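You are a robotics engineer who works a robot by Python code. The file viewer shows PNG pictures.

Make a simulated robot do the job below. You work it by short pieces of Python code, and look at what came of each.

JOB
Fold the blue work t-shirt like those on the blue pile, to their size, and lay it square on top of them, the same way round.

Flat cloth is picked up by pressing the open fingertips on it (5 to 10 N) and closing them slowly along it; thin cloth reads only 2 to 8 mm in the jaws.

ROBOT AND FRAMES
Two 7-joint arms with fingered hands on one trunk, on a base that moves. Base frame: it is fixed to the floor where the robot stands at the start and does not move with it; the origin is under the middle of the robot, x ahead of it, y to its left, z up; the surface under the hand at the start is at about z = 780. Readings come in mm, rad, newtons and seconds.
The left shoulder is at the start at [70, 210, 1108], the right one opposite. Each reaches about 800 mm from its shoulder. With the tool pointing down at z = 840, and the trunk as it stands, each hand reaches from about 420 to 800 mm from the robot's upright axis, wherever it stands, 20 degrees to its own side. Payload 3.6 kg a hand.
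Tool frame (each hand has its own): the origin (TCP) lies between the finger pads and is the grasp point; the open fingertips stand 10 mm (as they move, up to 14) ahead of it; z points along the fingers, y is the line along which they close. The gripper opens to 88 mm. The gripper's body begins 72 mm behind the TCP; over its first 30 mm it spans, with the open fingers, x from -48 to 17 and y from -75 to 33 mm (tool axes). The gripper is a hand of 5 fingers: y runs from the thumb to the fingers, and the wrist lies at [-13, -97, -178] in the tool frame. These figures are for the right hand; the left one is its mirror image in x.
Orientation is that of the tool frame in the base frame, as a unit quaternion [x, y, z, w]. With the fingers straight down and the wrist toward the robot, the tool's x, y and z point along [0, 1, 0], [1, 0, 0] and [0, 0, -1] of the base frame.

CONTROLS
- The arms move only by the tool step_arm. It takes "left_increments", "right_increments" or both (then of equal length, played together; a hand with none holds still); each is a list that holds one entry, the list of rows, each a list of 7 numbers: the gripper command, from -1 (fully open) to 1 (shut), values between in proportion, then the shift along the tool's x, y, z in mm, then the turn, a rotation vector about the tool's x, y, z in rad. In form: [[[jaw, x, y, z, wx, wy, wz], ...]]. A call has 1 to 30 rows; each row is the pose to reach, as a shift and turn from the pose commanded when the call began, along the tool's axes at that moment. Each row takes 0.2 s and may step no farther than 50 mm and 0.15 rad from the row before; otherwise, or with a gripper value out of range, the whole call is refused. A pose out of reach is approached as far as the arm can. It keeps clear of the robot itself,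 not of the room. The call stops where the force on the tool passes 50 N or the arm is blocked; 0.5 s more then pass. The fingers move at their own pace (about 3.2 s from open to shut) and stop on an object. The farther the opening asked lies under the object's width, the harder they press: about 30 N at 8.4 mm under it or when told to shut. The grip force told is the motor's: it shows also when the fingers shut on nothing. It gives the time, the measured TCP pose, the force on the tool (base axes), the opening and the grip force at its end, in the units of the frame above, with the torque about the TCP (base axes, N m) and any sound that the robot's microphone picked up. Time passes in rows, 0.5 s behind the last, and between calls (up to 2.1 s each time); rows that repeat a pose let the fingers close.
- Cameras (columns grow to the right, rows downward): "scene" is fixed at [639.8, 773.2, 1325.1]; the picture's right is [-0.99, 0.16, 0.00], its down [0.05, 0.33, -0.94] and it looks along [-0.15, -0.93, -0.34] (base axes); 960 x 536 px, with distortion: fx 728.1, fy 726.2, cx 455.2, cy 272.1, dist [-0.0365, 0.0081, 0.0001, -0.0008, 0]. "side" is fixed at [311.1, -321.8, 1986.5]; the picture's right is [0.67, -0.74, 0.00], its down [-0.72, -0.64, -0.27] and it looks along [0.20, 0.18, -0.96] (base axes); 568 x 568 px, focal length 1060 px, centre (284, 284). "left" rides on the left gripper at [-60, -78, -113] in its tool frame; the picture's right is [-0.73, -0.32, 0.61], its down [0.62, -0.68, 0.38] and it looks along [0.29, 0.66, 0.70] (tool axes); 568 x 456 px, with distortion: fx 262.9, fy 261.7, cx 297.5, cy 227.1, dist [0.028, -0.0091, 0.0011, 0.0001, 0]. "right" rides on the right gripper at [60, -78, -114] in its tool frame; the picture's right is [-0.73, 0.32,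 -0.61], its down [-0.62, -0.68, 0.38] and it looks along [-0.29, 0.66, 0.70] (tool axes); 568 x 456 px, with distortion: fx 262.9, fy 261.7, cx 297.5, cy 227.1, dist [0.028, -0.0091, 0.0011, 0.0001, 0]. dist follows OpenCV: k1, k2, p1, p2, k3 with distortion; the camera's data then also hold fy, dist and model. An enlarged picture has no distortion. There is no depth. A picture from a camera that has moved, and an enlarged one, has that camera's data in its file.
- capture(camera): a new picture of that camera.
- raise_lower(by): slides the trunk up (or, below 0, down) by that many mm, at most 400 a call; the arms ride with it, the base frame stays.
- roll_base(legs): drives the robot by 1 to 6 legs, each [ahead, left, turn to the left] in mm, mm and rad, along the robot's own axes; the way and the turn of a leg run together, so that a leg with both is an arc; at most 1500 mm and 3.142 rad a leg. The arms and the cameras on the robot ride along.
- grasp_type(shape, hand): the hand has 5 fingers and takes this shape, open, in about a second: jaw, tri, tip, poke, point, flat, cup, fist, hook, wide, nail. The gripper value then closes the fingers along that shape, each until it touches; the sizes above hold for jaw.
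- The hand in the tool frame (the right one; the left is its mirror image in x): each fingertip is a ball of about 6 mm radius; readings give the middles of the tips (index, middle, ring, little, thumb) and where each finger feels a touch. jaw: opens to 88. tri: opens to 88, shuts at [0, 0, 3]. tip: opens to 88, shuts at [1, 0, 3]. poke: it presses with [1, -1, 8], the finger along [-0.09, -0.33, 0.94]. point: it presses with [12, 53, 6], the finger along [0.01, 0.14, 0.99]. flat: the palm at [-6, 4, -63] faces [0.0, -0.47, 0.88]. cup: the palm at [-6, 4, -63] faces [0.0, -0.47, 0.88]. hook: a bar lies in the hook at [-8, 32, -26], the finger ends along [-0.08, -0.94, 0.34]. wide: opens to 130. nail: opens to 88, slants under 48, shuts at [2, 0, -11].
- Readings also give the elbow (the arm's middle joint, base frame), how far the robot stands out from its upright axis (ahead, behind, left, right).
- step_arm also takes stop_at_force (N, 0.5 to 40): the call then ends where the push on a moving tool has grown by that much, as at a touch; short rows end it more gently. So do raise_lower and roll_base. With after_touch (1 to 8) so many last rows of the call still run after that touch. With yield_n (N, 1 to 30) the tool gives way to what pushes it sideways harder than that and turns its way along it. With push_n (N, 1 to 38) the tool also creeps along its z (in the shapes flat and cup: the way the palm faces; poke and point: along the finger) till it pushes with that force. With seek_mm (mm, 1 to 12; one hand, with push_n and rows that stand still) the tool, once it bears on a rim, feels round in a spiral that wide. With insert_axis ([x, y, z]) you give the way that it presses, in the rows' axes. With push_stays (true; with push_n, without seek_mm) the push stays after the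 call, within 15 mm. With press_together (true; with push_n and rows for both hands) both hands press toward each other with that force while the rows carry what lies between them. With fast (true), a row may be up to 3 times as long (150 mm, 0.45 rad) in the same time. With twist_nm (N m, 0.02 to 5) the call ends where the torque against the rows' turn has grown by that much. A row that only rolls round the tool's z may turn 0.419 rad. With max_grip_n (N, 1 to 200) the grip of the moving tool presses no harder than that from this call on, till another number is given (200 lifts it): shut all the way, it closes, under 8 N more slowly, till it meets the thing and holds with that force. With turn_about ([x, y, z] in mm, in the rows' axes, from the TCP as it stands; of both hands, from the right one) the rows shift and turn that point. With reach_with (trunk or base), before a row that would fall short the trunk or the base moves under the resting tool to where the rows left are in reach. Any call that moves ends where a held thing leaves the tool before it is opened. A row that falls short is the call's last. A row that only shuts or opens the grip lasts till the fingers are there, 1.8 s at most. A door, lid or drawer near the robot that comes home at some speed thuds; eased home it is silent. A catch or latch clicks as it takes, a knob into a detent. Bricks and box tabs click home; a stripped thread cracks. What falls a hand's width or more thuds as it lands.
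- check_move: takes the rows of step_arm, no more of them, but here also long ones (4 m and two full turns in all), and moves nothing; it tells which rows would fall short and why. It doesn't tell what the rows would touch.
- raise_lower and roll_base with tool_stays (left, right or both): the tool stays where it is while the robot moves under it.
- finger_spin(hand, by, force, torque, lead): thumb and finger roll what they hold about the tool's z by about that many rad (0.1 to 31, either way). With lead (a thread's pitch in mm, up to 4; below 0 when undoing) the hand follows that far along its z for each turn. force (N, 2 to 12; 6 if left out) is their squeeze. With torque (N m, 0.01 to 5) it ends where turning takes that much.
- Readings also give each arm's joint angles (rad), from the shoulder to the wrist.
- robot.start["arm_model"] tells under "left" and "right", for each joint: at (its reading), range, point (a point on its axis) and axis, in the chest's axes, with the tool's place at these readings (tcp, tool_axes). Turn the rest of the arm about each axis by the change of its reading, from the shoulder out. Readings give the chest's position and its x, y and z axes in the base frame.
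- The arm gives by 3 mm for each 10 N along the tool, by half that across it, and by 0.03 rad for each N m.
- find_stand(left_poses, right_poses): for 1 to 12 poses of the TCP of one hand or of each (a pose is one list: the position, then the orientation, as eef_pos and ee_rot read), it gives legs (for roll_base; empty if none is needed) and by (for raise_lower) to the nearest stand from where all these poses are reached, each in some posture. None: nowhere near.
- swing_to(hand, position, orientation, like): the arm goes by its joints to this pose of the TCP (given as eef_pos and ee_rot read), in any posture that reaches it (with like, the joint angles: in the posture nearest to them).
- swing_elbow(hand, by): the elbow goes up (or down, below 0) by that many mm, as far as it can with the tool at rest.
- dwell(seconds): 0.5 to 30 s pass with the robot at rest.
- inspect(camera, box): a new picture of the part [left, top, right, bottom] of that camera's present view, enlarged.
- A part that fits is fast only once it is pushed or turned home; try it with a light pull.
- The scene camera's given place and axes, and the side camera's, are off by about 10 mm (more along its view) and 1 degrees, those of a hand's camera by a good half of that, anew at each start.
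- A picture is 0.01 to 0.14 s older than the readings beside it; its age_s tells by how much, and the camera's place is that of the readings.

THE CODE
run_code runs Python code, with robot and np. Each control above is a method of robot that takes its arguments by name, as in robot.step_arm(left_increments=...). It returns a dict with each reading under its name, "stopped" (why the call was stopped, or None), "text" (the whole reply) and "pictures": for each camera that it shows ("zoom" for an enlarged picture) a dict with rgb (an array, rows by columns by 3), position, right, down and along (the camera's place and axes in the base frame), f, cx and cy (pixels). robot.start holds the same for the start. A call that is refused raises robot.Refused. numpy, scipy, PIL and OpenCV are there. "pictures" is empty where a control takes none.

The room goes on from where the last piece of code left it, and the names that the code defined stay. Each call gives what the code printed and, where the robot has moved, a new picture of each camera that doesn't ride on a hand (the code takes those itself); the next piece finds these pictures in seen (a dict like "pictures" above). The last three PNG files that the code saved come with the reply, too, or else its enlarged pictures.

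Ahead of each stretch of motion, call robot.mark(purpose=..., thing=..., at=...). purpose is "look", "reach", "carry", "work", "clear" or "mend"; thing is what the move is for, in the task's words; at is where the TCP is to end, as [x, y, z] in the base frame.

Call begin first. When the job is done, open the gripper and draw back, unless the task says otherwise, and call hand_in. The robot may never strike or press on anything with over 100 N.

Request:
begin()

```text
The code runs in /workdir/runs/start0.
time_s: 0.0
left_eef_pos: [489.3, 15.9, 1097.4]
left_ee_rot: [0.706, 0.708, 0.0, -0.001]
left_ft_force: [0.0, 0.0, 0.0]
left_ft_torque: [0.0, 0.0, 0.0]
left_width: 87.8
left_gripper_force: 0.0
left_shape: jaw
left_fingertips: [[-5.2, 49.2, 1.7], [8.9, 49.6, 2.7], [22.6, 49.7, -0.3], [35.4, 48.4, -15.2], [0.2, -50.0, 1.0]]
left_joint angles: [2.426, 0.361, -1.998, 1.861, 1.667, -1.182, 1.438]
left_elbow: [274.0, 294.0, 1324.0]
right_eef_pos: [414.7, -411.6, 1015.9]
right_ee_rot: [0.708, 0.706, -0.001, -0.001]
right_ft_force: [0.0, 0.0, 0.0]
right_ft_torque: [0.0, 0.0, 0.0]
right_width: 87.8
right_gripper_force: 0.0
right_shape: jaw
right_fingertips: [[4.6, 48.9, 1.6], [-9.6, 49.5, 3.3], [-22.9, 49.1, 0.3], [-36.6, 48.2, -16.1], [0.3, -49.6, 0.9]]
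right_joint angles: [0.576, 1.969, -0.501, 2.149, 1.634, -0.887, 0.468]
right_elbow: [34.0, -498.0, 1211.0]
trunk travel left (down, up): [-644.0, 296.0]
robot x, y, heading: [1.0, 0.2, 0.001]
stands out: [550.0, 270.0, 360.0, 570.0]
chest position: [2.1, -1.5, 1108.1]
chest axes: [[1.0, 0.0, -0.0019], [0.0, 1.0, 0.0013], [0.0019, -0.0013, 1.0]]
at 0 s; pictures: scene, side
```

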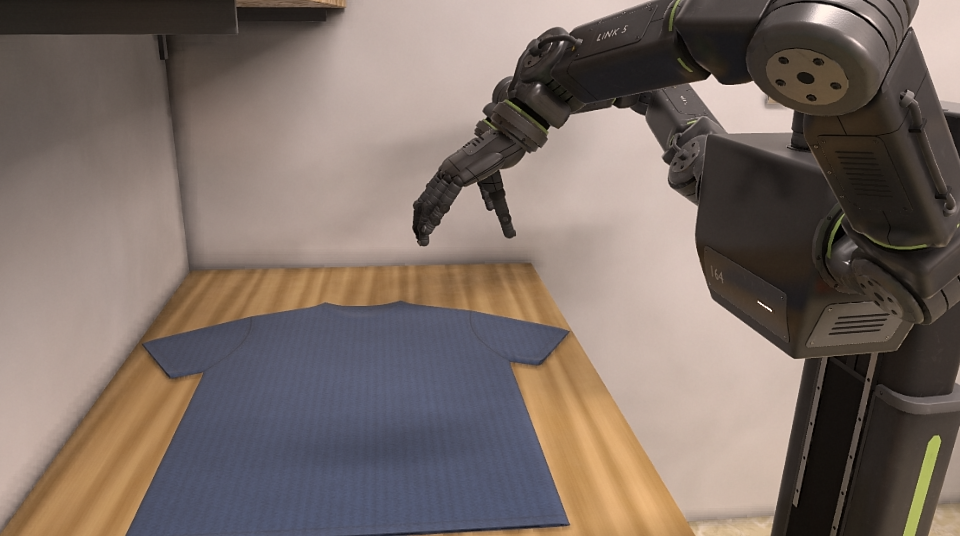

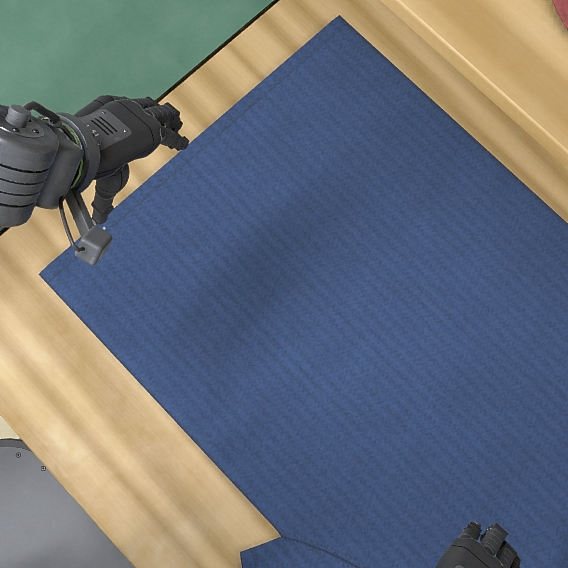

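```python
from PIL import Image
import cv2
print(robot.start.keys())
for c in ['left','right']:
    r=robot.capture(camera=c)
    p=r['pictures'][c]
    print({k:v for k,v in p.items() if k!='rgb'})
    Image.fromarray(p['rgb']).resize((1136,912),Image.LANCZOS).save(f'{c}0.png')
print(r['text'])
print(robot.start['arm_model'])
for c in ['scene','side']:
    print({k:v for k,v in robot.start['pictures'][c].items() if k!='rgb'})
```

```text
dict_keys(['stopped', 'text', 'time_s', 'left_eef_pos', 'left_ee_rot', 'left_ft_force', 'left_ft_torque', 'left_width', 'left_gripper_force', 'left_shape', 'left_fingertips', 'left_joint angles', 'left_elbow', 'right_eef_pos', 'right_ee_rot', 'right_ft_force', 'right_ft_torque', 'right_width', 'right_gripper_force', 'right_shape', 'right_fingertips', 'right_joint angles', 'right_elbow', 'trunk travel left (down, up)', 'robot x, y, heading', 'stands out', 'chest position', 'chest axes', 'pictures', 'arm_model'])
{'position': array([ 411.5,  -44.5, 1210.4]), 'right': array([-0.323 , -0.7254, -0.6078]), 'down': array([-0.683 ,  0.6233, -0.3808]), 'along': array([ 0.6552,  0.2921, -0.6967]), 'f': 262.9, 'cx': 297.5, 'cy': 227.1, 'fy': 261.7, 'dist': array([ 0.028 , -0.0091,  0.0011,  0.0001,  0.    ]), 'model': 'radial', 'age_s': 0.089}
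{'position': array([ 338. , -351.5, 1129.1]), 'right': array([ 0.3232, -0.7268,  0.606 ]), 'down': array([-0.683 , -0.6224, -0.3823]), 'along': array([ 0.6551, -0.2904, -0.6975]), 'f': 262.9, 'cx': 297.5, 'cy': 227.1, 'fy': 261.7, 'dist': array([ 0.028 , -0.0091,  0.0011,  0.0001,  0.    ]), 'model': 'radial', 'age_s': 0.073}
taken
{'left': {'at': [2.42566, 0.36111, -1.99875, 1.86052, 1.66679, -1.18141, 1.43885], 'range': [[-1.15192, 2.96706], [-0.40143, 2.56563], [-2.56563, 2.56563], [0.03491, 2.51327], [-2.86234, 2.86234], [-1.41372, 1.41372], [-3.00197, 3.00197]], 'point': [[67.9, 143.8, 0.1], [67.9, 211.8, 0.0], [124.3, 244.4, 65.0], [271.1, 295.7, 215.9], [323.0, 213.0, 214.1], [387.8, 31.5, 168.9], [421.0, 31.5, 125.1]], 'axis': [[0.0, -1.0, 0.0013], [-0.7558, 0.0009, 0.6548], [-0.6126, -0.3543, -0.7065], [0.5916, 0.3872, -0.7071], [-0.3272, 0.9169, 0.2284], [-0.7901, -0.1329, -0.5984], [-0.6037, -0.0001, 0.7972]], 'slides': [False, False, False, False, False, False, False], 'tcp': [485.1, 18.8, -8.7], 'tool_axes': [[-0.0012, 1.0, -0.0008], [1.0, 0.0012, 0.0024], [0.0024, -0.0008, -1.0]]}, 'right': {'at': [0.57683, 1.96925, -0.50056, 2.1492, 1.63276, -0.8875, 0.46827], 'range': [[-1.15192, 2.96706], [-0.40143, 2.56563], [-2.56563, 2.56563], [0.03491, 2.51327], [-2.86234, 2.86234], [-1.41372, 1.41372], [-3.00197, 3.00197]], 'point': [[67.9, -140.9, 0.5], [67.9, -208.8, 0.6], [48.4, -293.6, 30.6], [31.2, -496.8, 103.8], [128.6, -489.8, 105.4], [313.4, -420.9, 88.3], [346.6, -421.1, 44.5]], 'axis': [[0.0, -1.0, 0.0013], [-0.8372, -0.0007, -0.5469], [-0.2122, -0.9212, 0.3261], [-0.0404, 0.3417, 0.9389], [0.9336, 0.3479, -0.0864], [0.358, -0.8926, 0.2742], [0.6036, -0.0029, -0.7973]], 'slides': [False, False, False, False, False, False, False], 'tcp': [410.8, -408.9, -89.3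], 'tool_axes': [[0.0021, 1.0, -0.002], [1.0, -0.0021, 0.0023], [0.0023, -0.002, -1.0]]}}
{'position': array([ 639.8,  773.2, 1325.1]), 'right': array([-0.9879,  0.1552,  0.    ]), 'down': array([ 0.0526,  0.3349, -0.9408]), 'along': array([-0.146 , -0.9294, -0.339 ]), 'f': 728.1, 'cx': 455.2, 'cy': 272.1, 'fy': 726.2, 'dist': array([-0.0365,  0.0081,  0.0001, -0.0008,  0.    ]), 'model': 'radial', 'age_s': 0.092}
{'position': array([ 311.1, -321.8, 1986.5]), 'right': array([ 0.6674, -0.7447,  0.    ]), 'down': array([-0.7167, -0.6422, -0.2719]), 'along': array([ 0.2025,  0.1815, -0.9623]), 'f': 1059.9, 'cx': 284.0, 'cy': 284.0, 'age_s': 0.078}
at 0 s; pictures: left0.png, right0.png
```

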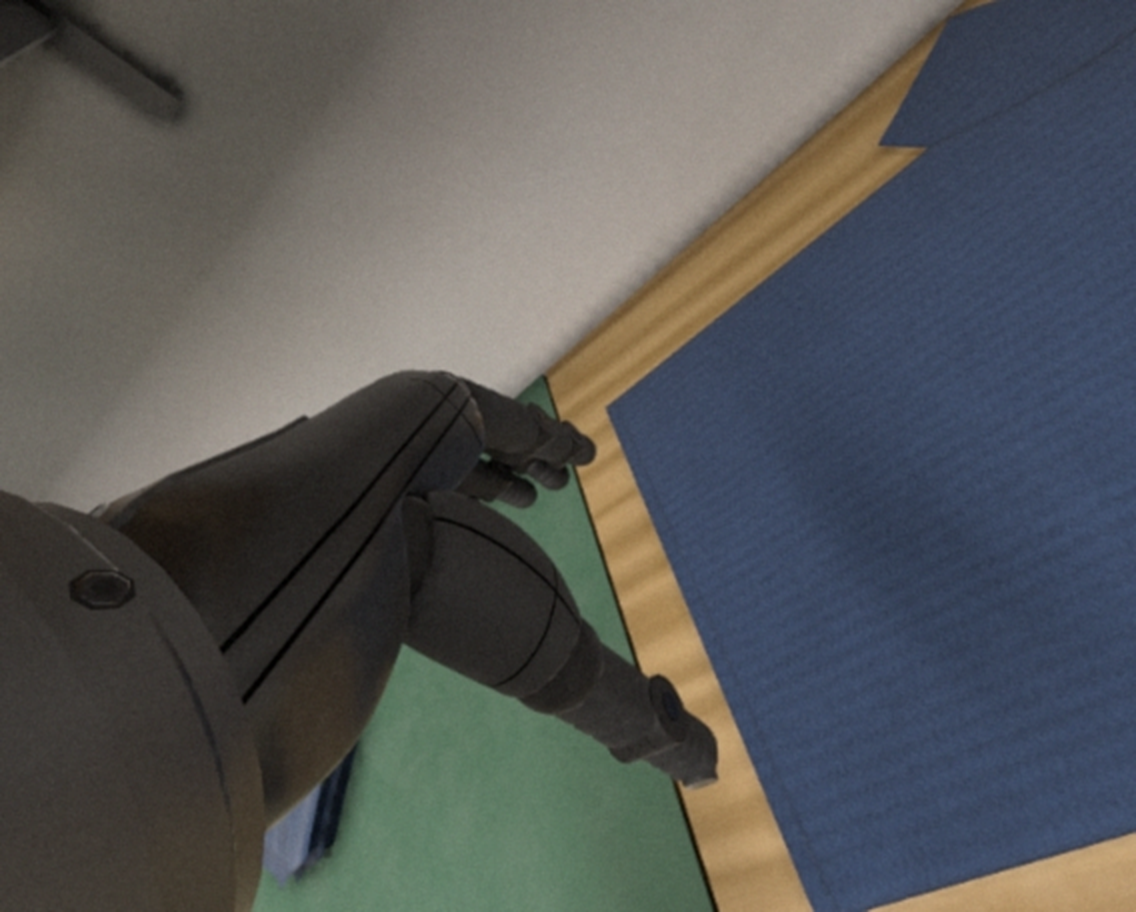

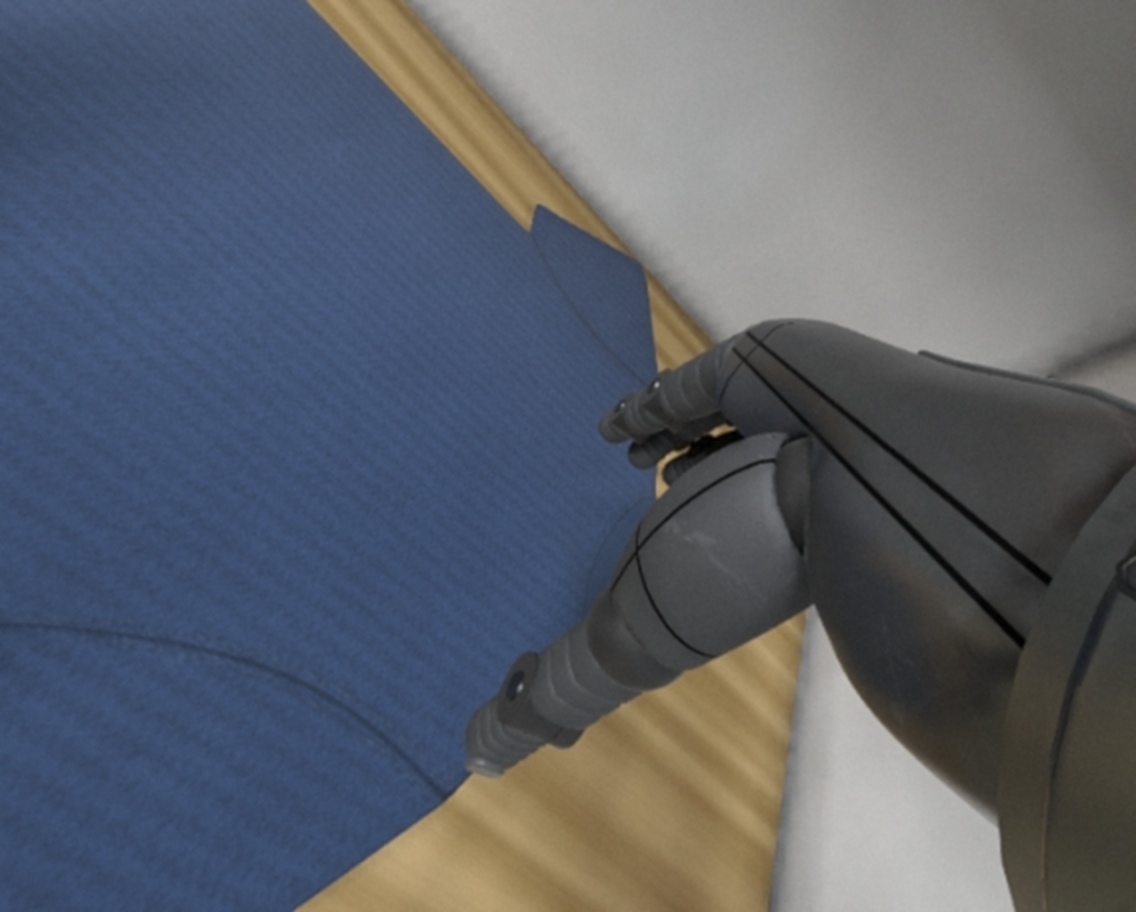

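```python
from scipy.spatial.transform import Rotation as R
def ray(p,u,v):
    K=np.array([[p['f'],0,p['cx']],[0,p.get('fy',p['f']),p['cy']],[0,0,1.]])
    d=np.array(p['dist'],float) if p.get('dist') is not None else np.zeros(5)
    n=cv2.undistortPoints(np.array([[[u,v]]],float),K,d)[0,0]
    r=n[0]*np.array(p['right'])+n[1]*np.array(p['down'])+np.array(p['along'])
    return r/np.linalg.norm(r)
def onz(p,u,v,z=780):
    r=ray(p,u,v); o=np.array(p['position'],float)
    return o+r*(z-o[2])/r[2]
def proj(p,P):
    P=np.atleast_2d(np.array(P,float))-np.array(p['position'])
    c=np.stack([P@np.array(p['right']),P@np.array(p['down']),P@np.array(p['along'])],1)
    x=c[:,0]/c[:,2];y=c[:,1]/c[:,2]
    d=np.array(p['dist'],float) if p.get('dist') is not None else np.zeros(5)
    r2=x*x+y*y; k=1+d[0]*r2+d[1]*r2*r2+d[4]*r2**3
    xd=x*k+2*d[2]*x*y+d[3]*(r2+2*x*x); yd=y*k+d[2]*(r2+2*y*y)+2*d[3]*x*y
    u=p['f']*xd+p['cx']; v=p.get('fy',p['f'])*yd+p['cy']
    bad=(c[:,2]<=1)|(r2>3.5)
    u[bad]=-1e4;v[bad]=-1e4
    return np.stack([u,v],1)
def ortho(p,z=780,xr=(200,1150),yr=(-900,700),s=1.0,grid=100):
    # image: up=+x, left=+y
    xs=np.arange(xr[1],xr[0],-1/s); ys=np.arange(yr[1],yr[0],-1/s)
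    X,Y=np.meshgrid(xs,ys,indexing='ij')
    uv=proj(p,np.stack([X.ravel(),Y.ravel(),np.full(X.size,z)],1)).astype(np.float32)
    im=cv2.remap(p['rgb'],uv[:,0].reshape(X.shape),uv[:,1].reshape(X.shape),cv2.INTER_CUBIC)
    im=np.ascontiguousarray(im)
    if grid:
        ov=im.copy()
        for x in range(int(np.ceil(xr[0]/grid)*grid),xr[1],grid):
            r=int(round((xr[1]-x)*s)); cv2.line(ov,(0,r),(im.shape[1],r),(255,255,0),1); cv2.putText(im,str(x),(2,r-2),0,0.4,(255,255,255),1);cv2.putText(ov,str(x),(2,r-2),0,0.4,(255,255,255),1)
        for y in range(int(np.ceil(yr[0]/grid)*grid),yr[1],grid):
            c=int(round((yr[1]-y)*s)); cv2.line(ov,(c,0),(c,im.shape[0]),(255,255,0),1); cv2.putText(im,str(y),(c+2,12),0,0.4,(255,255,255),1);cv2.putText(ov,str(y),(c+2,12),0,0.4,(255,255,255),1)
        im=cv2.addWeighted(im,0.7,ov,0.3,0)
    return im
P0={c:robot.capture(camera=c)['pictures'][c] for c in ['scene','side','left','right']}
ims=[ortho(P0[c],s=0.6) for c in ['scene','side','left','right']]
Image.fromarray(np.vstack([np.hstack(ims[:2]),np.hstack(ims[2:])])).save('o.png')
for n,(u,v) in dict(hemN=(568,524),pitN=(511,362),slN1=(540,364),slN2=(569,331),neckN=(401,301),neckF=(326,303),slF2=(143,344),slF1=(171,378),pitF=(203,373),shN=(470,310),shF=(252,317),tN=(531,263),tF=(190,270)).items():
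    print(n,onz(P0['scene'],u,v).round())
for n,(u,v) in dict(hemN=(39,273),hemF=(339,15),pitN=(281,537),slN1=(240,551)).items():
    print(n,onz(P0['side'],u,v).round())
for n,(u,v) in dict(hemF=(608,408),pitF=(925,149),slF1=(879,144),slF2=(946,18),pile=(283,884),tF=(545,376)).items():
    print(n,onz(P0['left'],u/2,v/2).round())
for n,(u,v) in dict(pitF=(530,232),slF1=(538,205),slF2=(643,266),shN=(450,797)).items():
    print(n,onz(P0['right'],u/2,v/2).round())
```

```text
hemN [410. 129. 780.]
pitN [ 382. -275.  780.]
slN1 [ 337. -260.  780.]
slN2 [ 251. -379.  780.]
neckN [ 538. -570.  780.]
neckF [ 685. -582.  780.]
slF2 [ 999. -440.  780.]
slF1 [ 925. -303.  780.]
pitF [ 877. -312.  780.]
shN [ 410. -503.  780.]
shF [ 823. -533.  780.]
tN [ 224. -755.  780.]
tF [ 988. -827.  780.]
hemN [381. 131. 780.]
hemF [877.  91. 780.]
pitN [ 346. -286.  780.]
slN1 [ 304. -263.  780.]
hemF [861.  95. 780.]
pitF [ 839. -304.  780.]
slF1 [ 888. -293.  780.]
slF2 [ 963. -426.  780.]
pile [606. 761. 780.]
tF [994. 154. 780.]
pitF [ 855. -316.  780.]
slF1 [ 905. -302.  780.]
slF2 [ 980. -444.  780.]
shN [ 378. -507.  780.]
at 0 s; pictures: o.png
```

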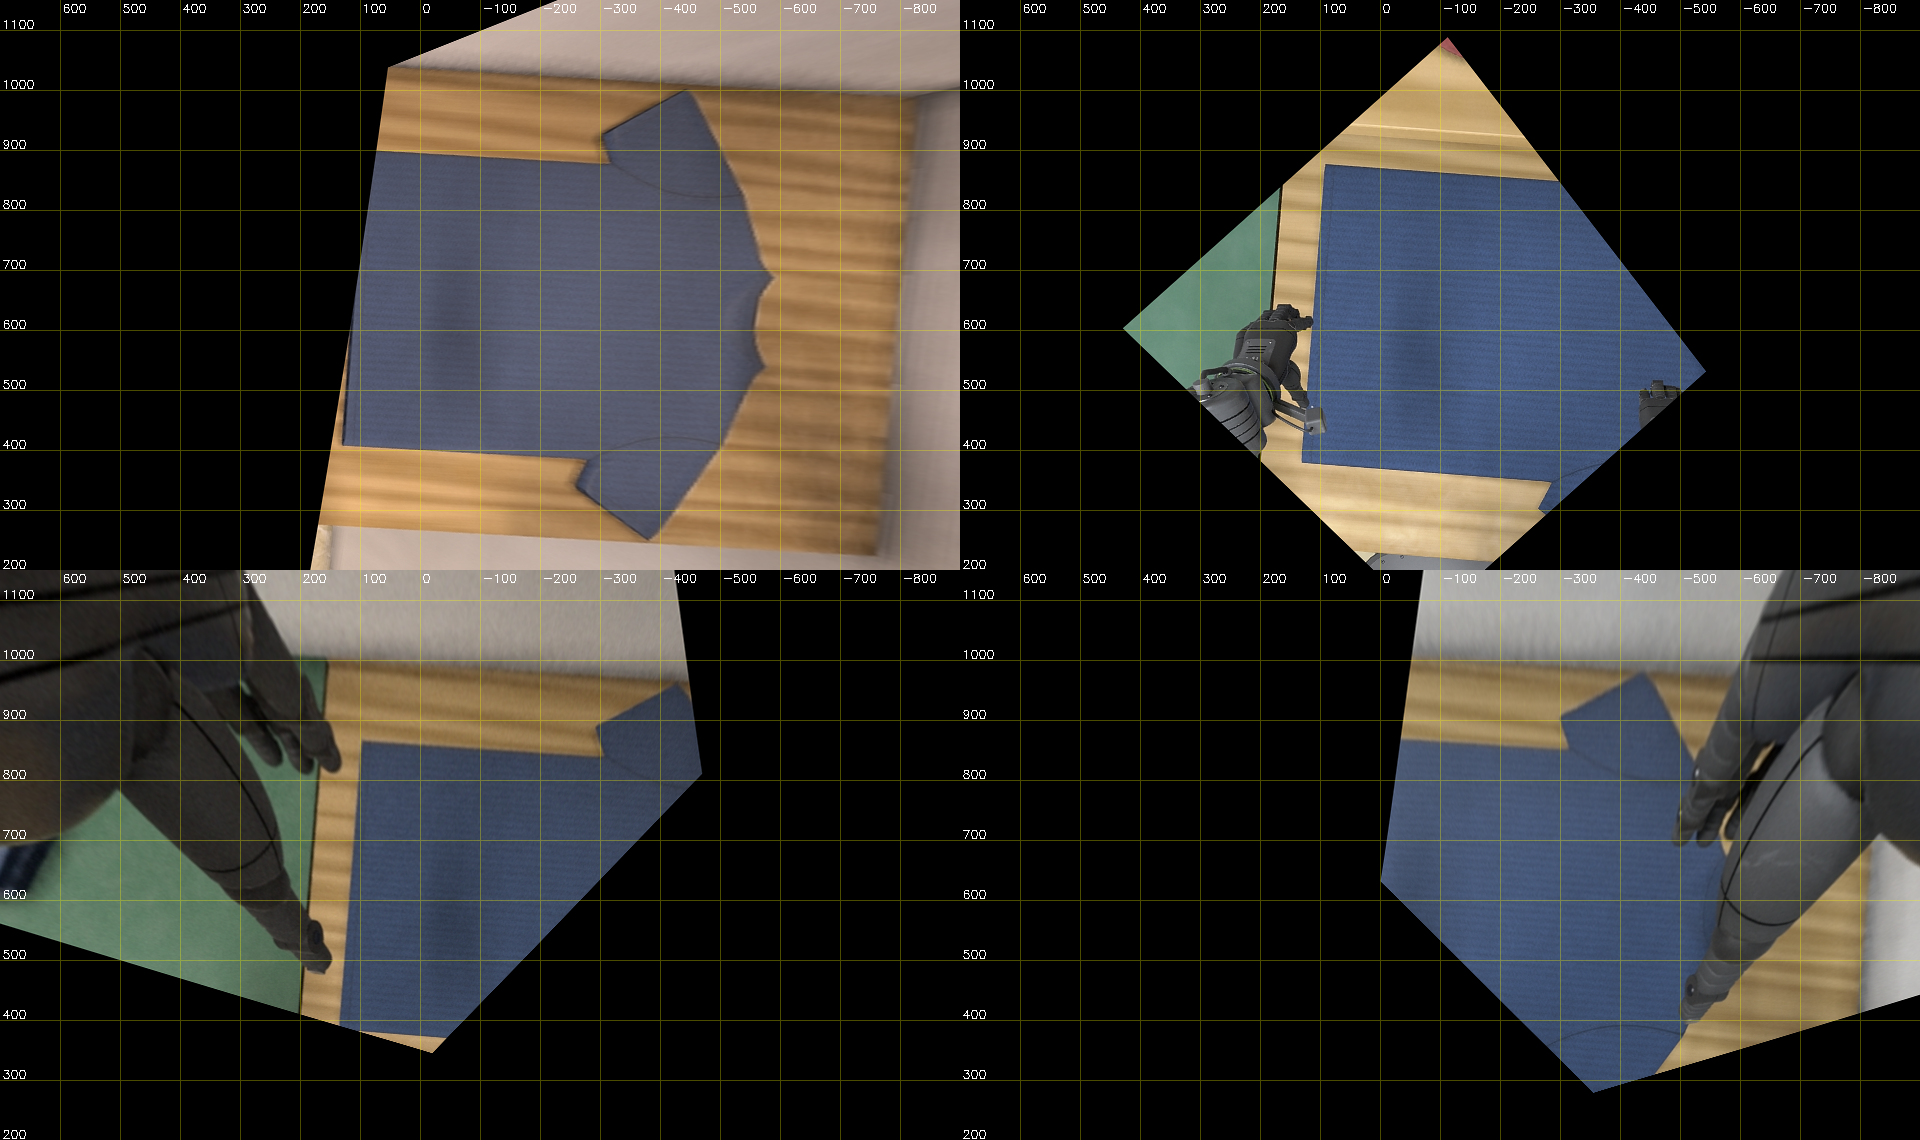

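```python
r=robot.inspect(camera='left',box=[100,330,220,456])
Image.fromarray(r['pictures']['zoom']['rgb']).save('z1.png')
r=robot.inspect(camera='scene',box=[260,270,480,390])
Image.fromarray(r['pictures']['zoom']['rgb']).save('z2.png')
r=robot.inspect(camera='scene',box=[0,0,400,220])
Image.fromarray(r['pictures']['zoom']['rgb']).save('z3.png')
print(r['text'])
```

```text
2.36 times; it has an f, cx and cy of its own
at 0 s; pictures: z1.png, z2.png, z3.png
```

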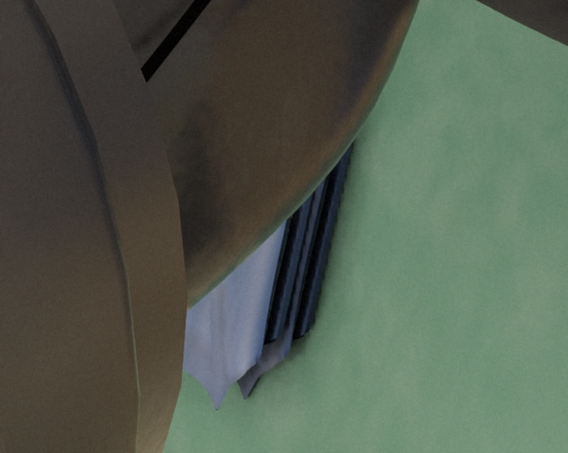

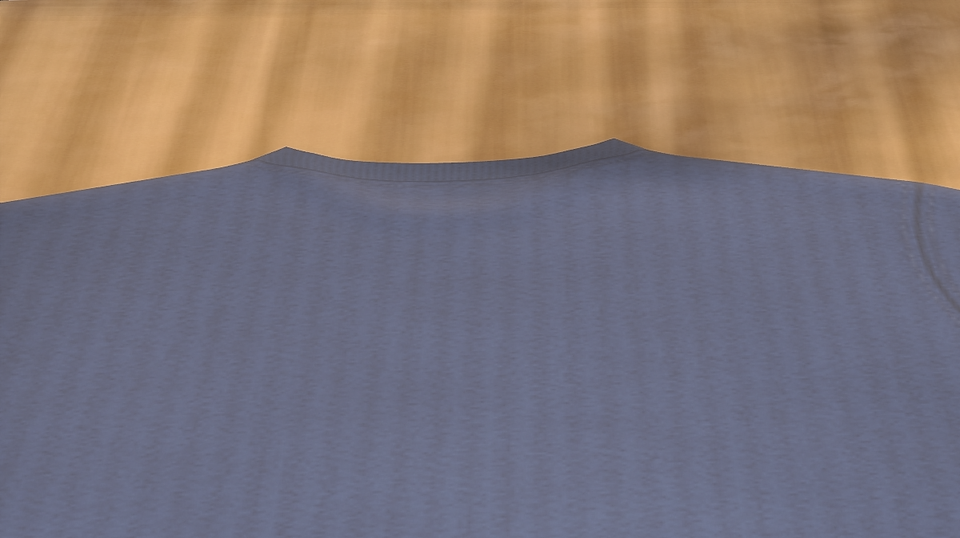

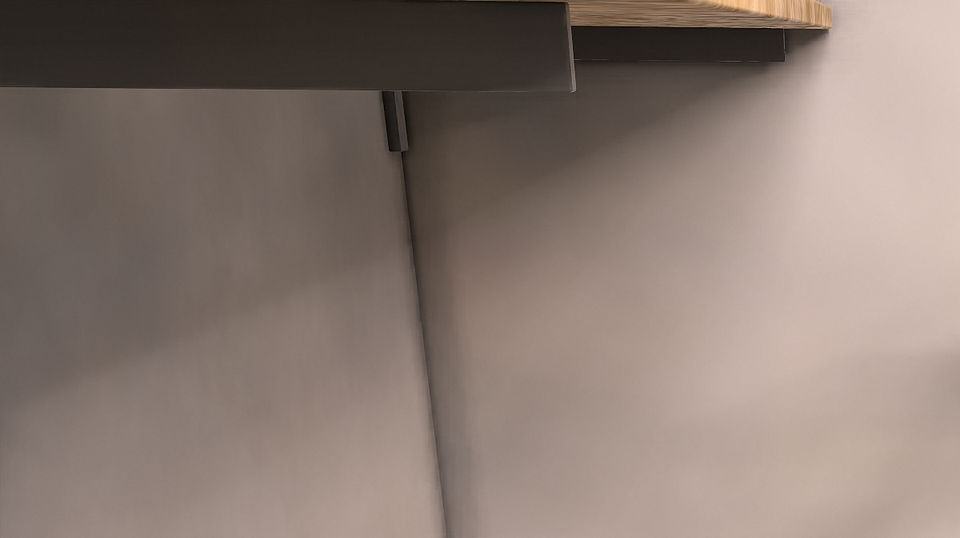

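```python
from scipy.spatial.transform import Slerp
R0=R.from_matrix(np.array([[0,1,0],[1,0,0],[0,0,-1]],float).T)
def ori(yaw=0,pitch=0,roll=0):
    # yaw about base z (deg); pitch>0: fingers lean forward (along tool y); roll about tool y
    return R.from_euler('z',yaw,degrees=True)*R.from_euler('y',-pitch,degrees=True)*R.from_euler('x',roll,degrees=True)*R0
state={'last':robot.start}
def pose(h):
    r=state['last']; return np.array(r[h+'_eef_pos'],float),R.from_quat(r[h+'_ee_rot'])
def rows_from(h,traj,base=None):
    p0,r0=base if base is not None else pose(h)
    out=[]
    for p,r,g in traj:
        d=r0.inv().apply(np.array(p)-p0); w=(r0.inv()*r).as_rotvec()
        out.append([float(np.clip(g,-1,1))]+[float(x) for x in d]+[float(x) for x in w])
    return out
def ease(n):
    t=np.arange(1,n+1)/n
    return 0.5*t+0.5*(3*t**2-2*t**3)
def line(p0,r0,p1,r1,g0,g1=None,n=None,step=38,astep=0.11):
    g1=g0 if g1 is None else g1
    p0=np.array(p0,float);p1=np.array(p1,float)
    if n is None: n=int(max(1,np.ceil(np.linalg.norm(p1-p0)/step),np.ceil((r0.inv()*r1).magnitude()/astep)))
    sl=Slerp([0,1],R.concatenate([r0,r1]))
    return [(p0+(p1-p0)*t,sl(min(t,1)),g0+(g1-g0)*t) for t in ease(n)]
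def brief(r):
    for h in ['left','right']:
        print(h,np.round(r[h+'_eef_pos'],1),np.round(r[h+'_ee_rot'],3),'F',r[h+'_ft_force'],'w',r[h+'_width'],'g',r[h+'_gripper_force'],'elb',r[h+'_elbow'])
    print('t',r['time_s'],'stopped',r['stopped'],'base',r['robot x, y, heading'],'chest',r['chest position'])
def go(L=None,Rr=None,**kw):
    a={}
    if L is not None: a['left_increments']=[rows_from('left',L)]
    if Rr is not None: a['right_increments']=[rows_from('right',Rr)]
    r=robot.step_arm(**a,**kw); state['last']=r; brief(r); return r
def chk(L=None,Rr=None):
    a={}
    if L is not None: a['left_increments']=[rows_from('left',L)]
    if Rr is not None: a['right_increments']=[rows_from('right',Rr)]
    r=robot.check_move(**a); print(r['text']); return r
def campose(h,p,r):
    pp,rr=np.array(robot.start[h+'_eef_pos']),R.from_quat(robot.start[h+'_ee_rot'])
    c=dict(P0[h]); T=r*rr.inv()
    c['position']=p+T.apply(P0[h]['position']-pp)
    for k in ['right','down','along']: c[k]=T.apply(P0[h][k])
    return c
ims=[]
for p,o in [((520,650,1080),ori(70)),((520,700,1060),ori(75,-10)),((500,650,1080),ori(80,0)),((540,680,1080),ori(60,0,20))]:
    c=campose('left',np.array(p),o)
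    im=P0['left']['rgb'].copy()
    for box,col in [([(600,720),(950,700),(970,980),(620,1000)],(255,0,0))]:
        uv=proj(c,[(x,y,810) for x,y in box]).astype(np.int32)
        cv2.polylines(im,[uv],True,col,2)
    ims.append(im)
    chk(L=line(*pose('left'),p,o,-1))
Image.fromarray(np.vstack([np.hstack(ims[:2]),np.hstack(ims[2:])])).save('o.png')
```

```text
every row is in reach
left fingertips at the last pose, as now bent (base frame): [[541.0, 695.0, 1078.0], [529.0, 701.0, 1077.0], [515.0, 706.0, 1080.0], [503.0, 709.0, 1096.0], [503.0, 604.0, 1079.0]]
left hand would fall short: row 19 (row 19: the arm is stretched; short by 23.0 mm and 0.035 rad; no clear posture reaches the last pose from here; it does with the base 100.0 mm ahead and 0.0 to the left; it does with the tool turned by [0.506, -0.14, 0.0] rad about the base axes; with reach_with the robot looks for a place from which the rows are in reach)
left fingertips at the last pose, as now bent (base frame): [[537.0, 746.0, 1050.0], [524.0, 750.0, 1049.0], [511.0, 755.0, 1052.0], [498.0, 759.0, 1068.0], [507.0, 653.0, 1068.0]]
left hand would fall short: row 10, 11, 12, 13, 14, 15, 16, 17 (row 10: joint 3, 6 at its end (1 is at the shoulder); short by 22.0 mm and 0.052 rad; another posture of the arm reaches the last pose; with reach_with the robot looks for a place from which the rows are in reach)
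left fingertips at the last pose, as now bent (base frame): [[513.0, 698.0, 1078.0], [500.0, 702.0, 1077.0], [486.0, 704.0, 1080.0], [473.0, 705.0, 1096.0], [491.0, 602.0, 1079.0]]
left hand would fall short: row 18 (row 18: the arm is stretched; short by 6.0 mm and 0.017 rad; the last pose is in reach with the trunk moved by 50.0 mm; with reach_with the robot looks for a place from which the rows are in reach)
left fingertips at the last pose, as now bent (base frame): [[568.0, 721.0, 1077.0], [557.0, 729.0, 1081.0], [546.0, 735.0, 1088.0], [539.0, 737.0, 1108.0], [515.0, 638.0, 1079.0]]
at 0 s; pictures: scene, side, o.png
```

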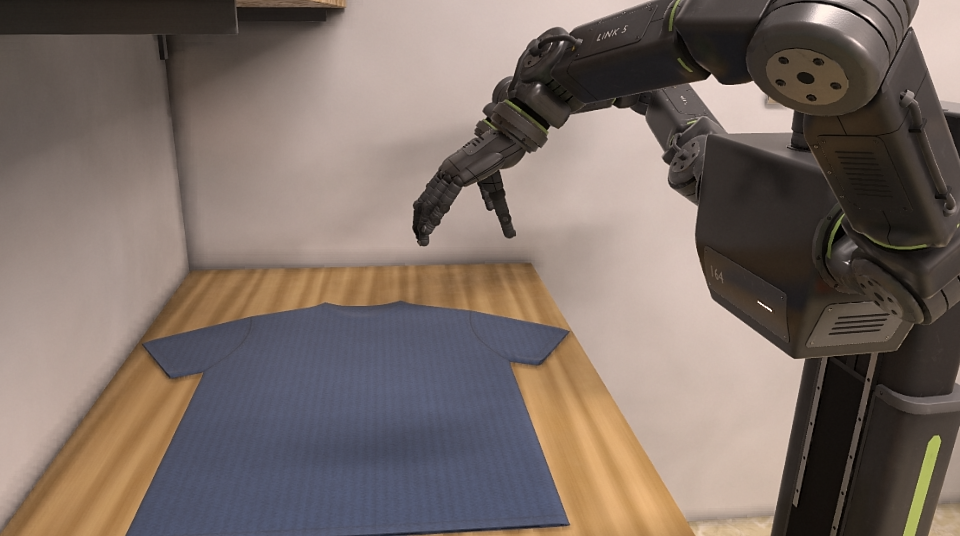

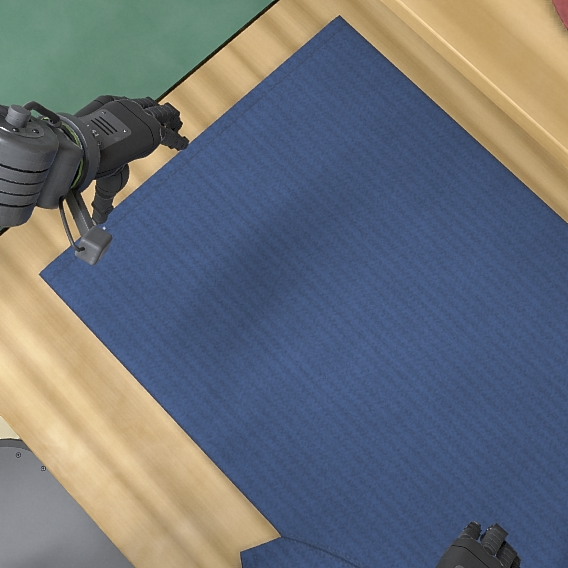

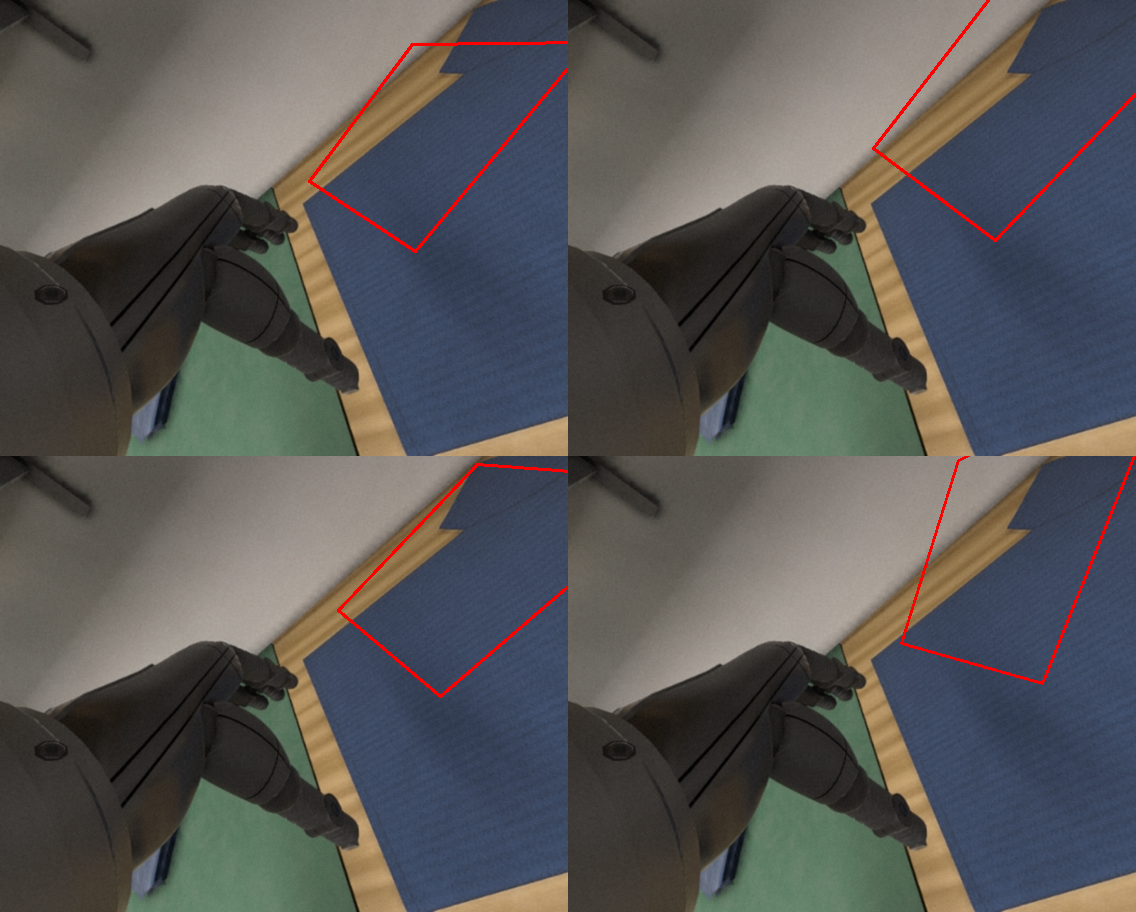

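```python
tp=np.array([530,650,1070.]); to=ori(66,5)
tr=line(*pose('left'),tp,to,-1)
c=chk(L=tr)
if 'every row' in c['text']:
    robot.mark(purpose='look',thing='the blue pile',at=list(tp))
    r=go(L=tr)
    P1=robot.capture(camera='left')['pictures']['left']
    Image.fromarray(P1['rgb']).resize((1136,912),Image.LANCZOS).save('l.png')
    Image.fromarray(ortho(P1,z=800,xr=(300,1100),yr=(300,1400))).save('o.png')
```

```text
every row is in reach
left fingertips at the last pose, as now bent (base frame): [[554.0, 694.0, 1073.0], [542.0, 700.0, 1072.0], [529.0, 706.0, 1075.0], [516.0, 708.0, 1090.0], [510.0, 606.0, 1065.0]]
left [ 530.9  651.3 1069.5] [0.209 0.977 0.042 0.007] F [-0.2, -0.1, 0.0] w 87.8 g 0.1 elb [192.0, 478.0, 1200.0]
right [ 415.  -410.2 1016.5] [ 0.708  0.706 -0.001 -0.001] F [-0.6, -0.4, 0.1] w 87.8 g 0.1 elb [34.0, -499.0, 1211.0]
t 4.5 stopped None base [1.0, 0.2, 0.001] chest [2.0, 0.3, 1108.1]
at 5 s; pictures: scene, side, l.png, o.png
```

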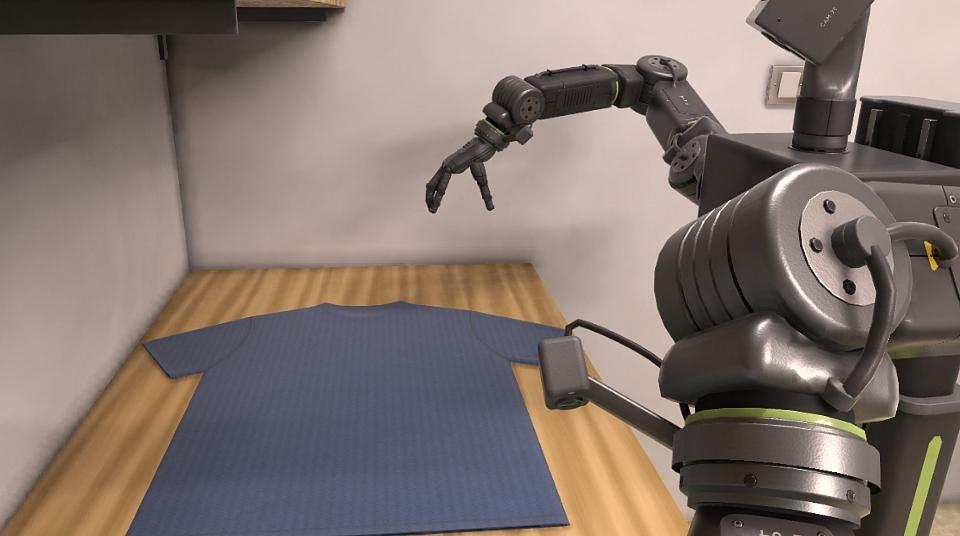

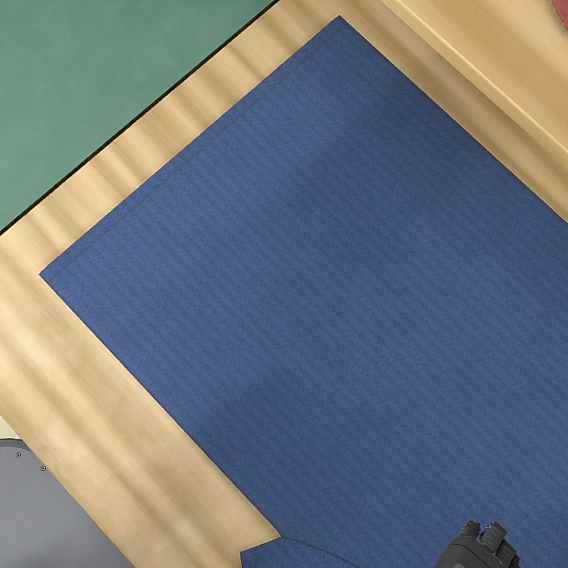

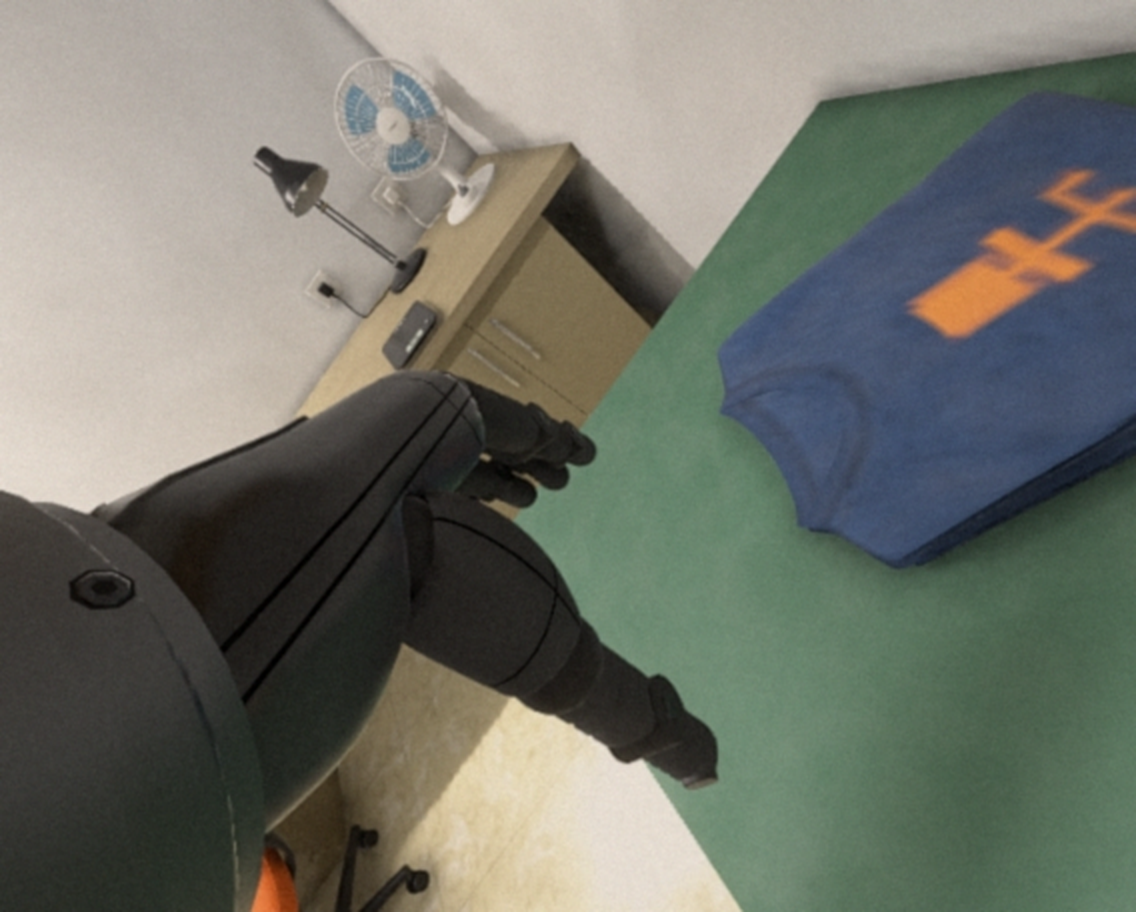

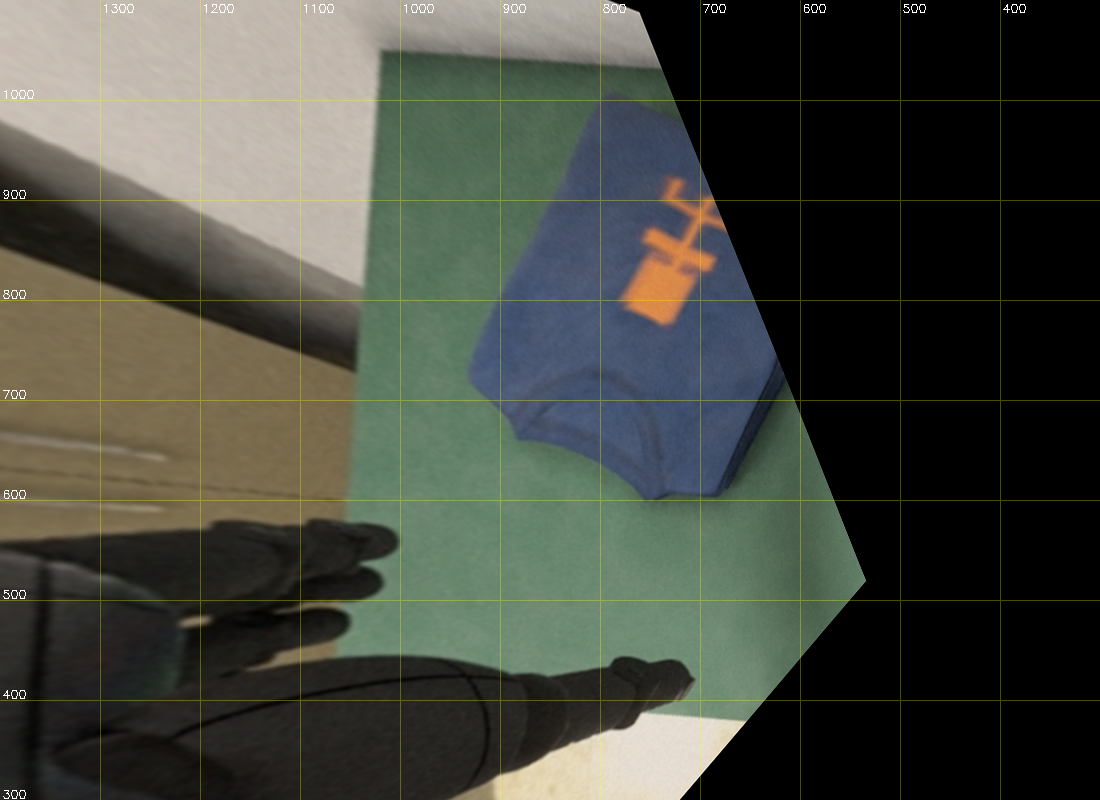

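```python
Z1=robot.inspect(camera='left',box=[330,30,568,300])['pictures']['zoom']
Image.fromarray(Z1['rgb']).resize((Z1['rgb'].shape[1]*2,Z1['rgb'].shape[0]*2),Image.LANCZOS).save('z1.png')
Z1b=robot.inspect(camera='left',box=[428,180,568,300])['pictures']['zoom']
Image.fromarray(Z1b['rgb']).resize((Z1b['rgb'].shape[1]*2,Z1b['rgb'].shape[0]*2),Image.LANCZOS).save('z2.png')
print(Z1['rgb'].shape,Z1b['rgb'].shape,{k:v for k,v in Z1.items() if k!='rgb'})
ims=[]
box=[(604,685),(720,935),(1010,795),(890,545)]
for p,o in [((560,560,1040),ori(50,5)),((560,500,1060),ori(55,5)),((600,560,1020),ori(55,5)),((520,560,1020),ori(45,10))]:
    c=campose('left',np.array(p),o)
    im=P1['rgb'].copy()
    uv=proj(c,[(x,y,800) for x,y in box]).astype(np.int32)
    cv2.polylines(im,[uv],True,(255,0,0),2)
    ims.append(im)
Image.fromarray(np.vstack([np.hstack(ims[:2]),np.hstack(ims[2:])])).save('o.png')
```

```text
(453, 568, 3) (453, 568, 3) {'position': array([ 549.7,  547.1, 1175.3]), 'right': array([ 0.5514, -0.5408, -0.6352]), 'down': array([-0.8338, -0.3353, -0.4385]), 'along': array([ 0.0243,  0.7714, -0.6358]), 'f': 443.0, 'cx': 74.2, 'cy': 330.0, 'age_s': 0.066}
at 5 s; pictures: z1.png, z2.png, o.png
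```

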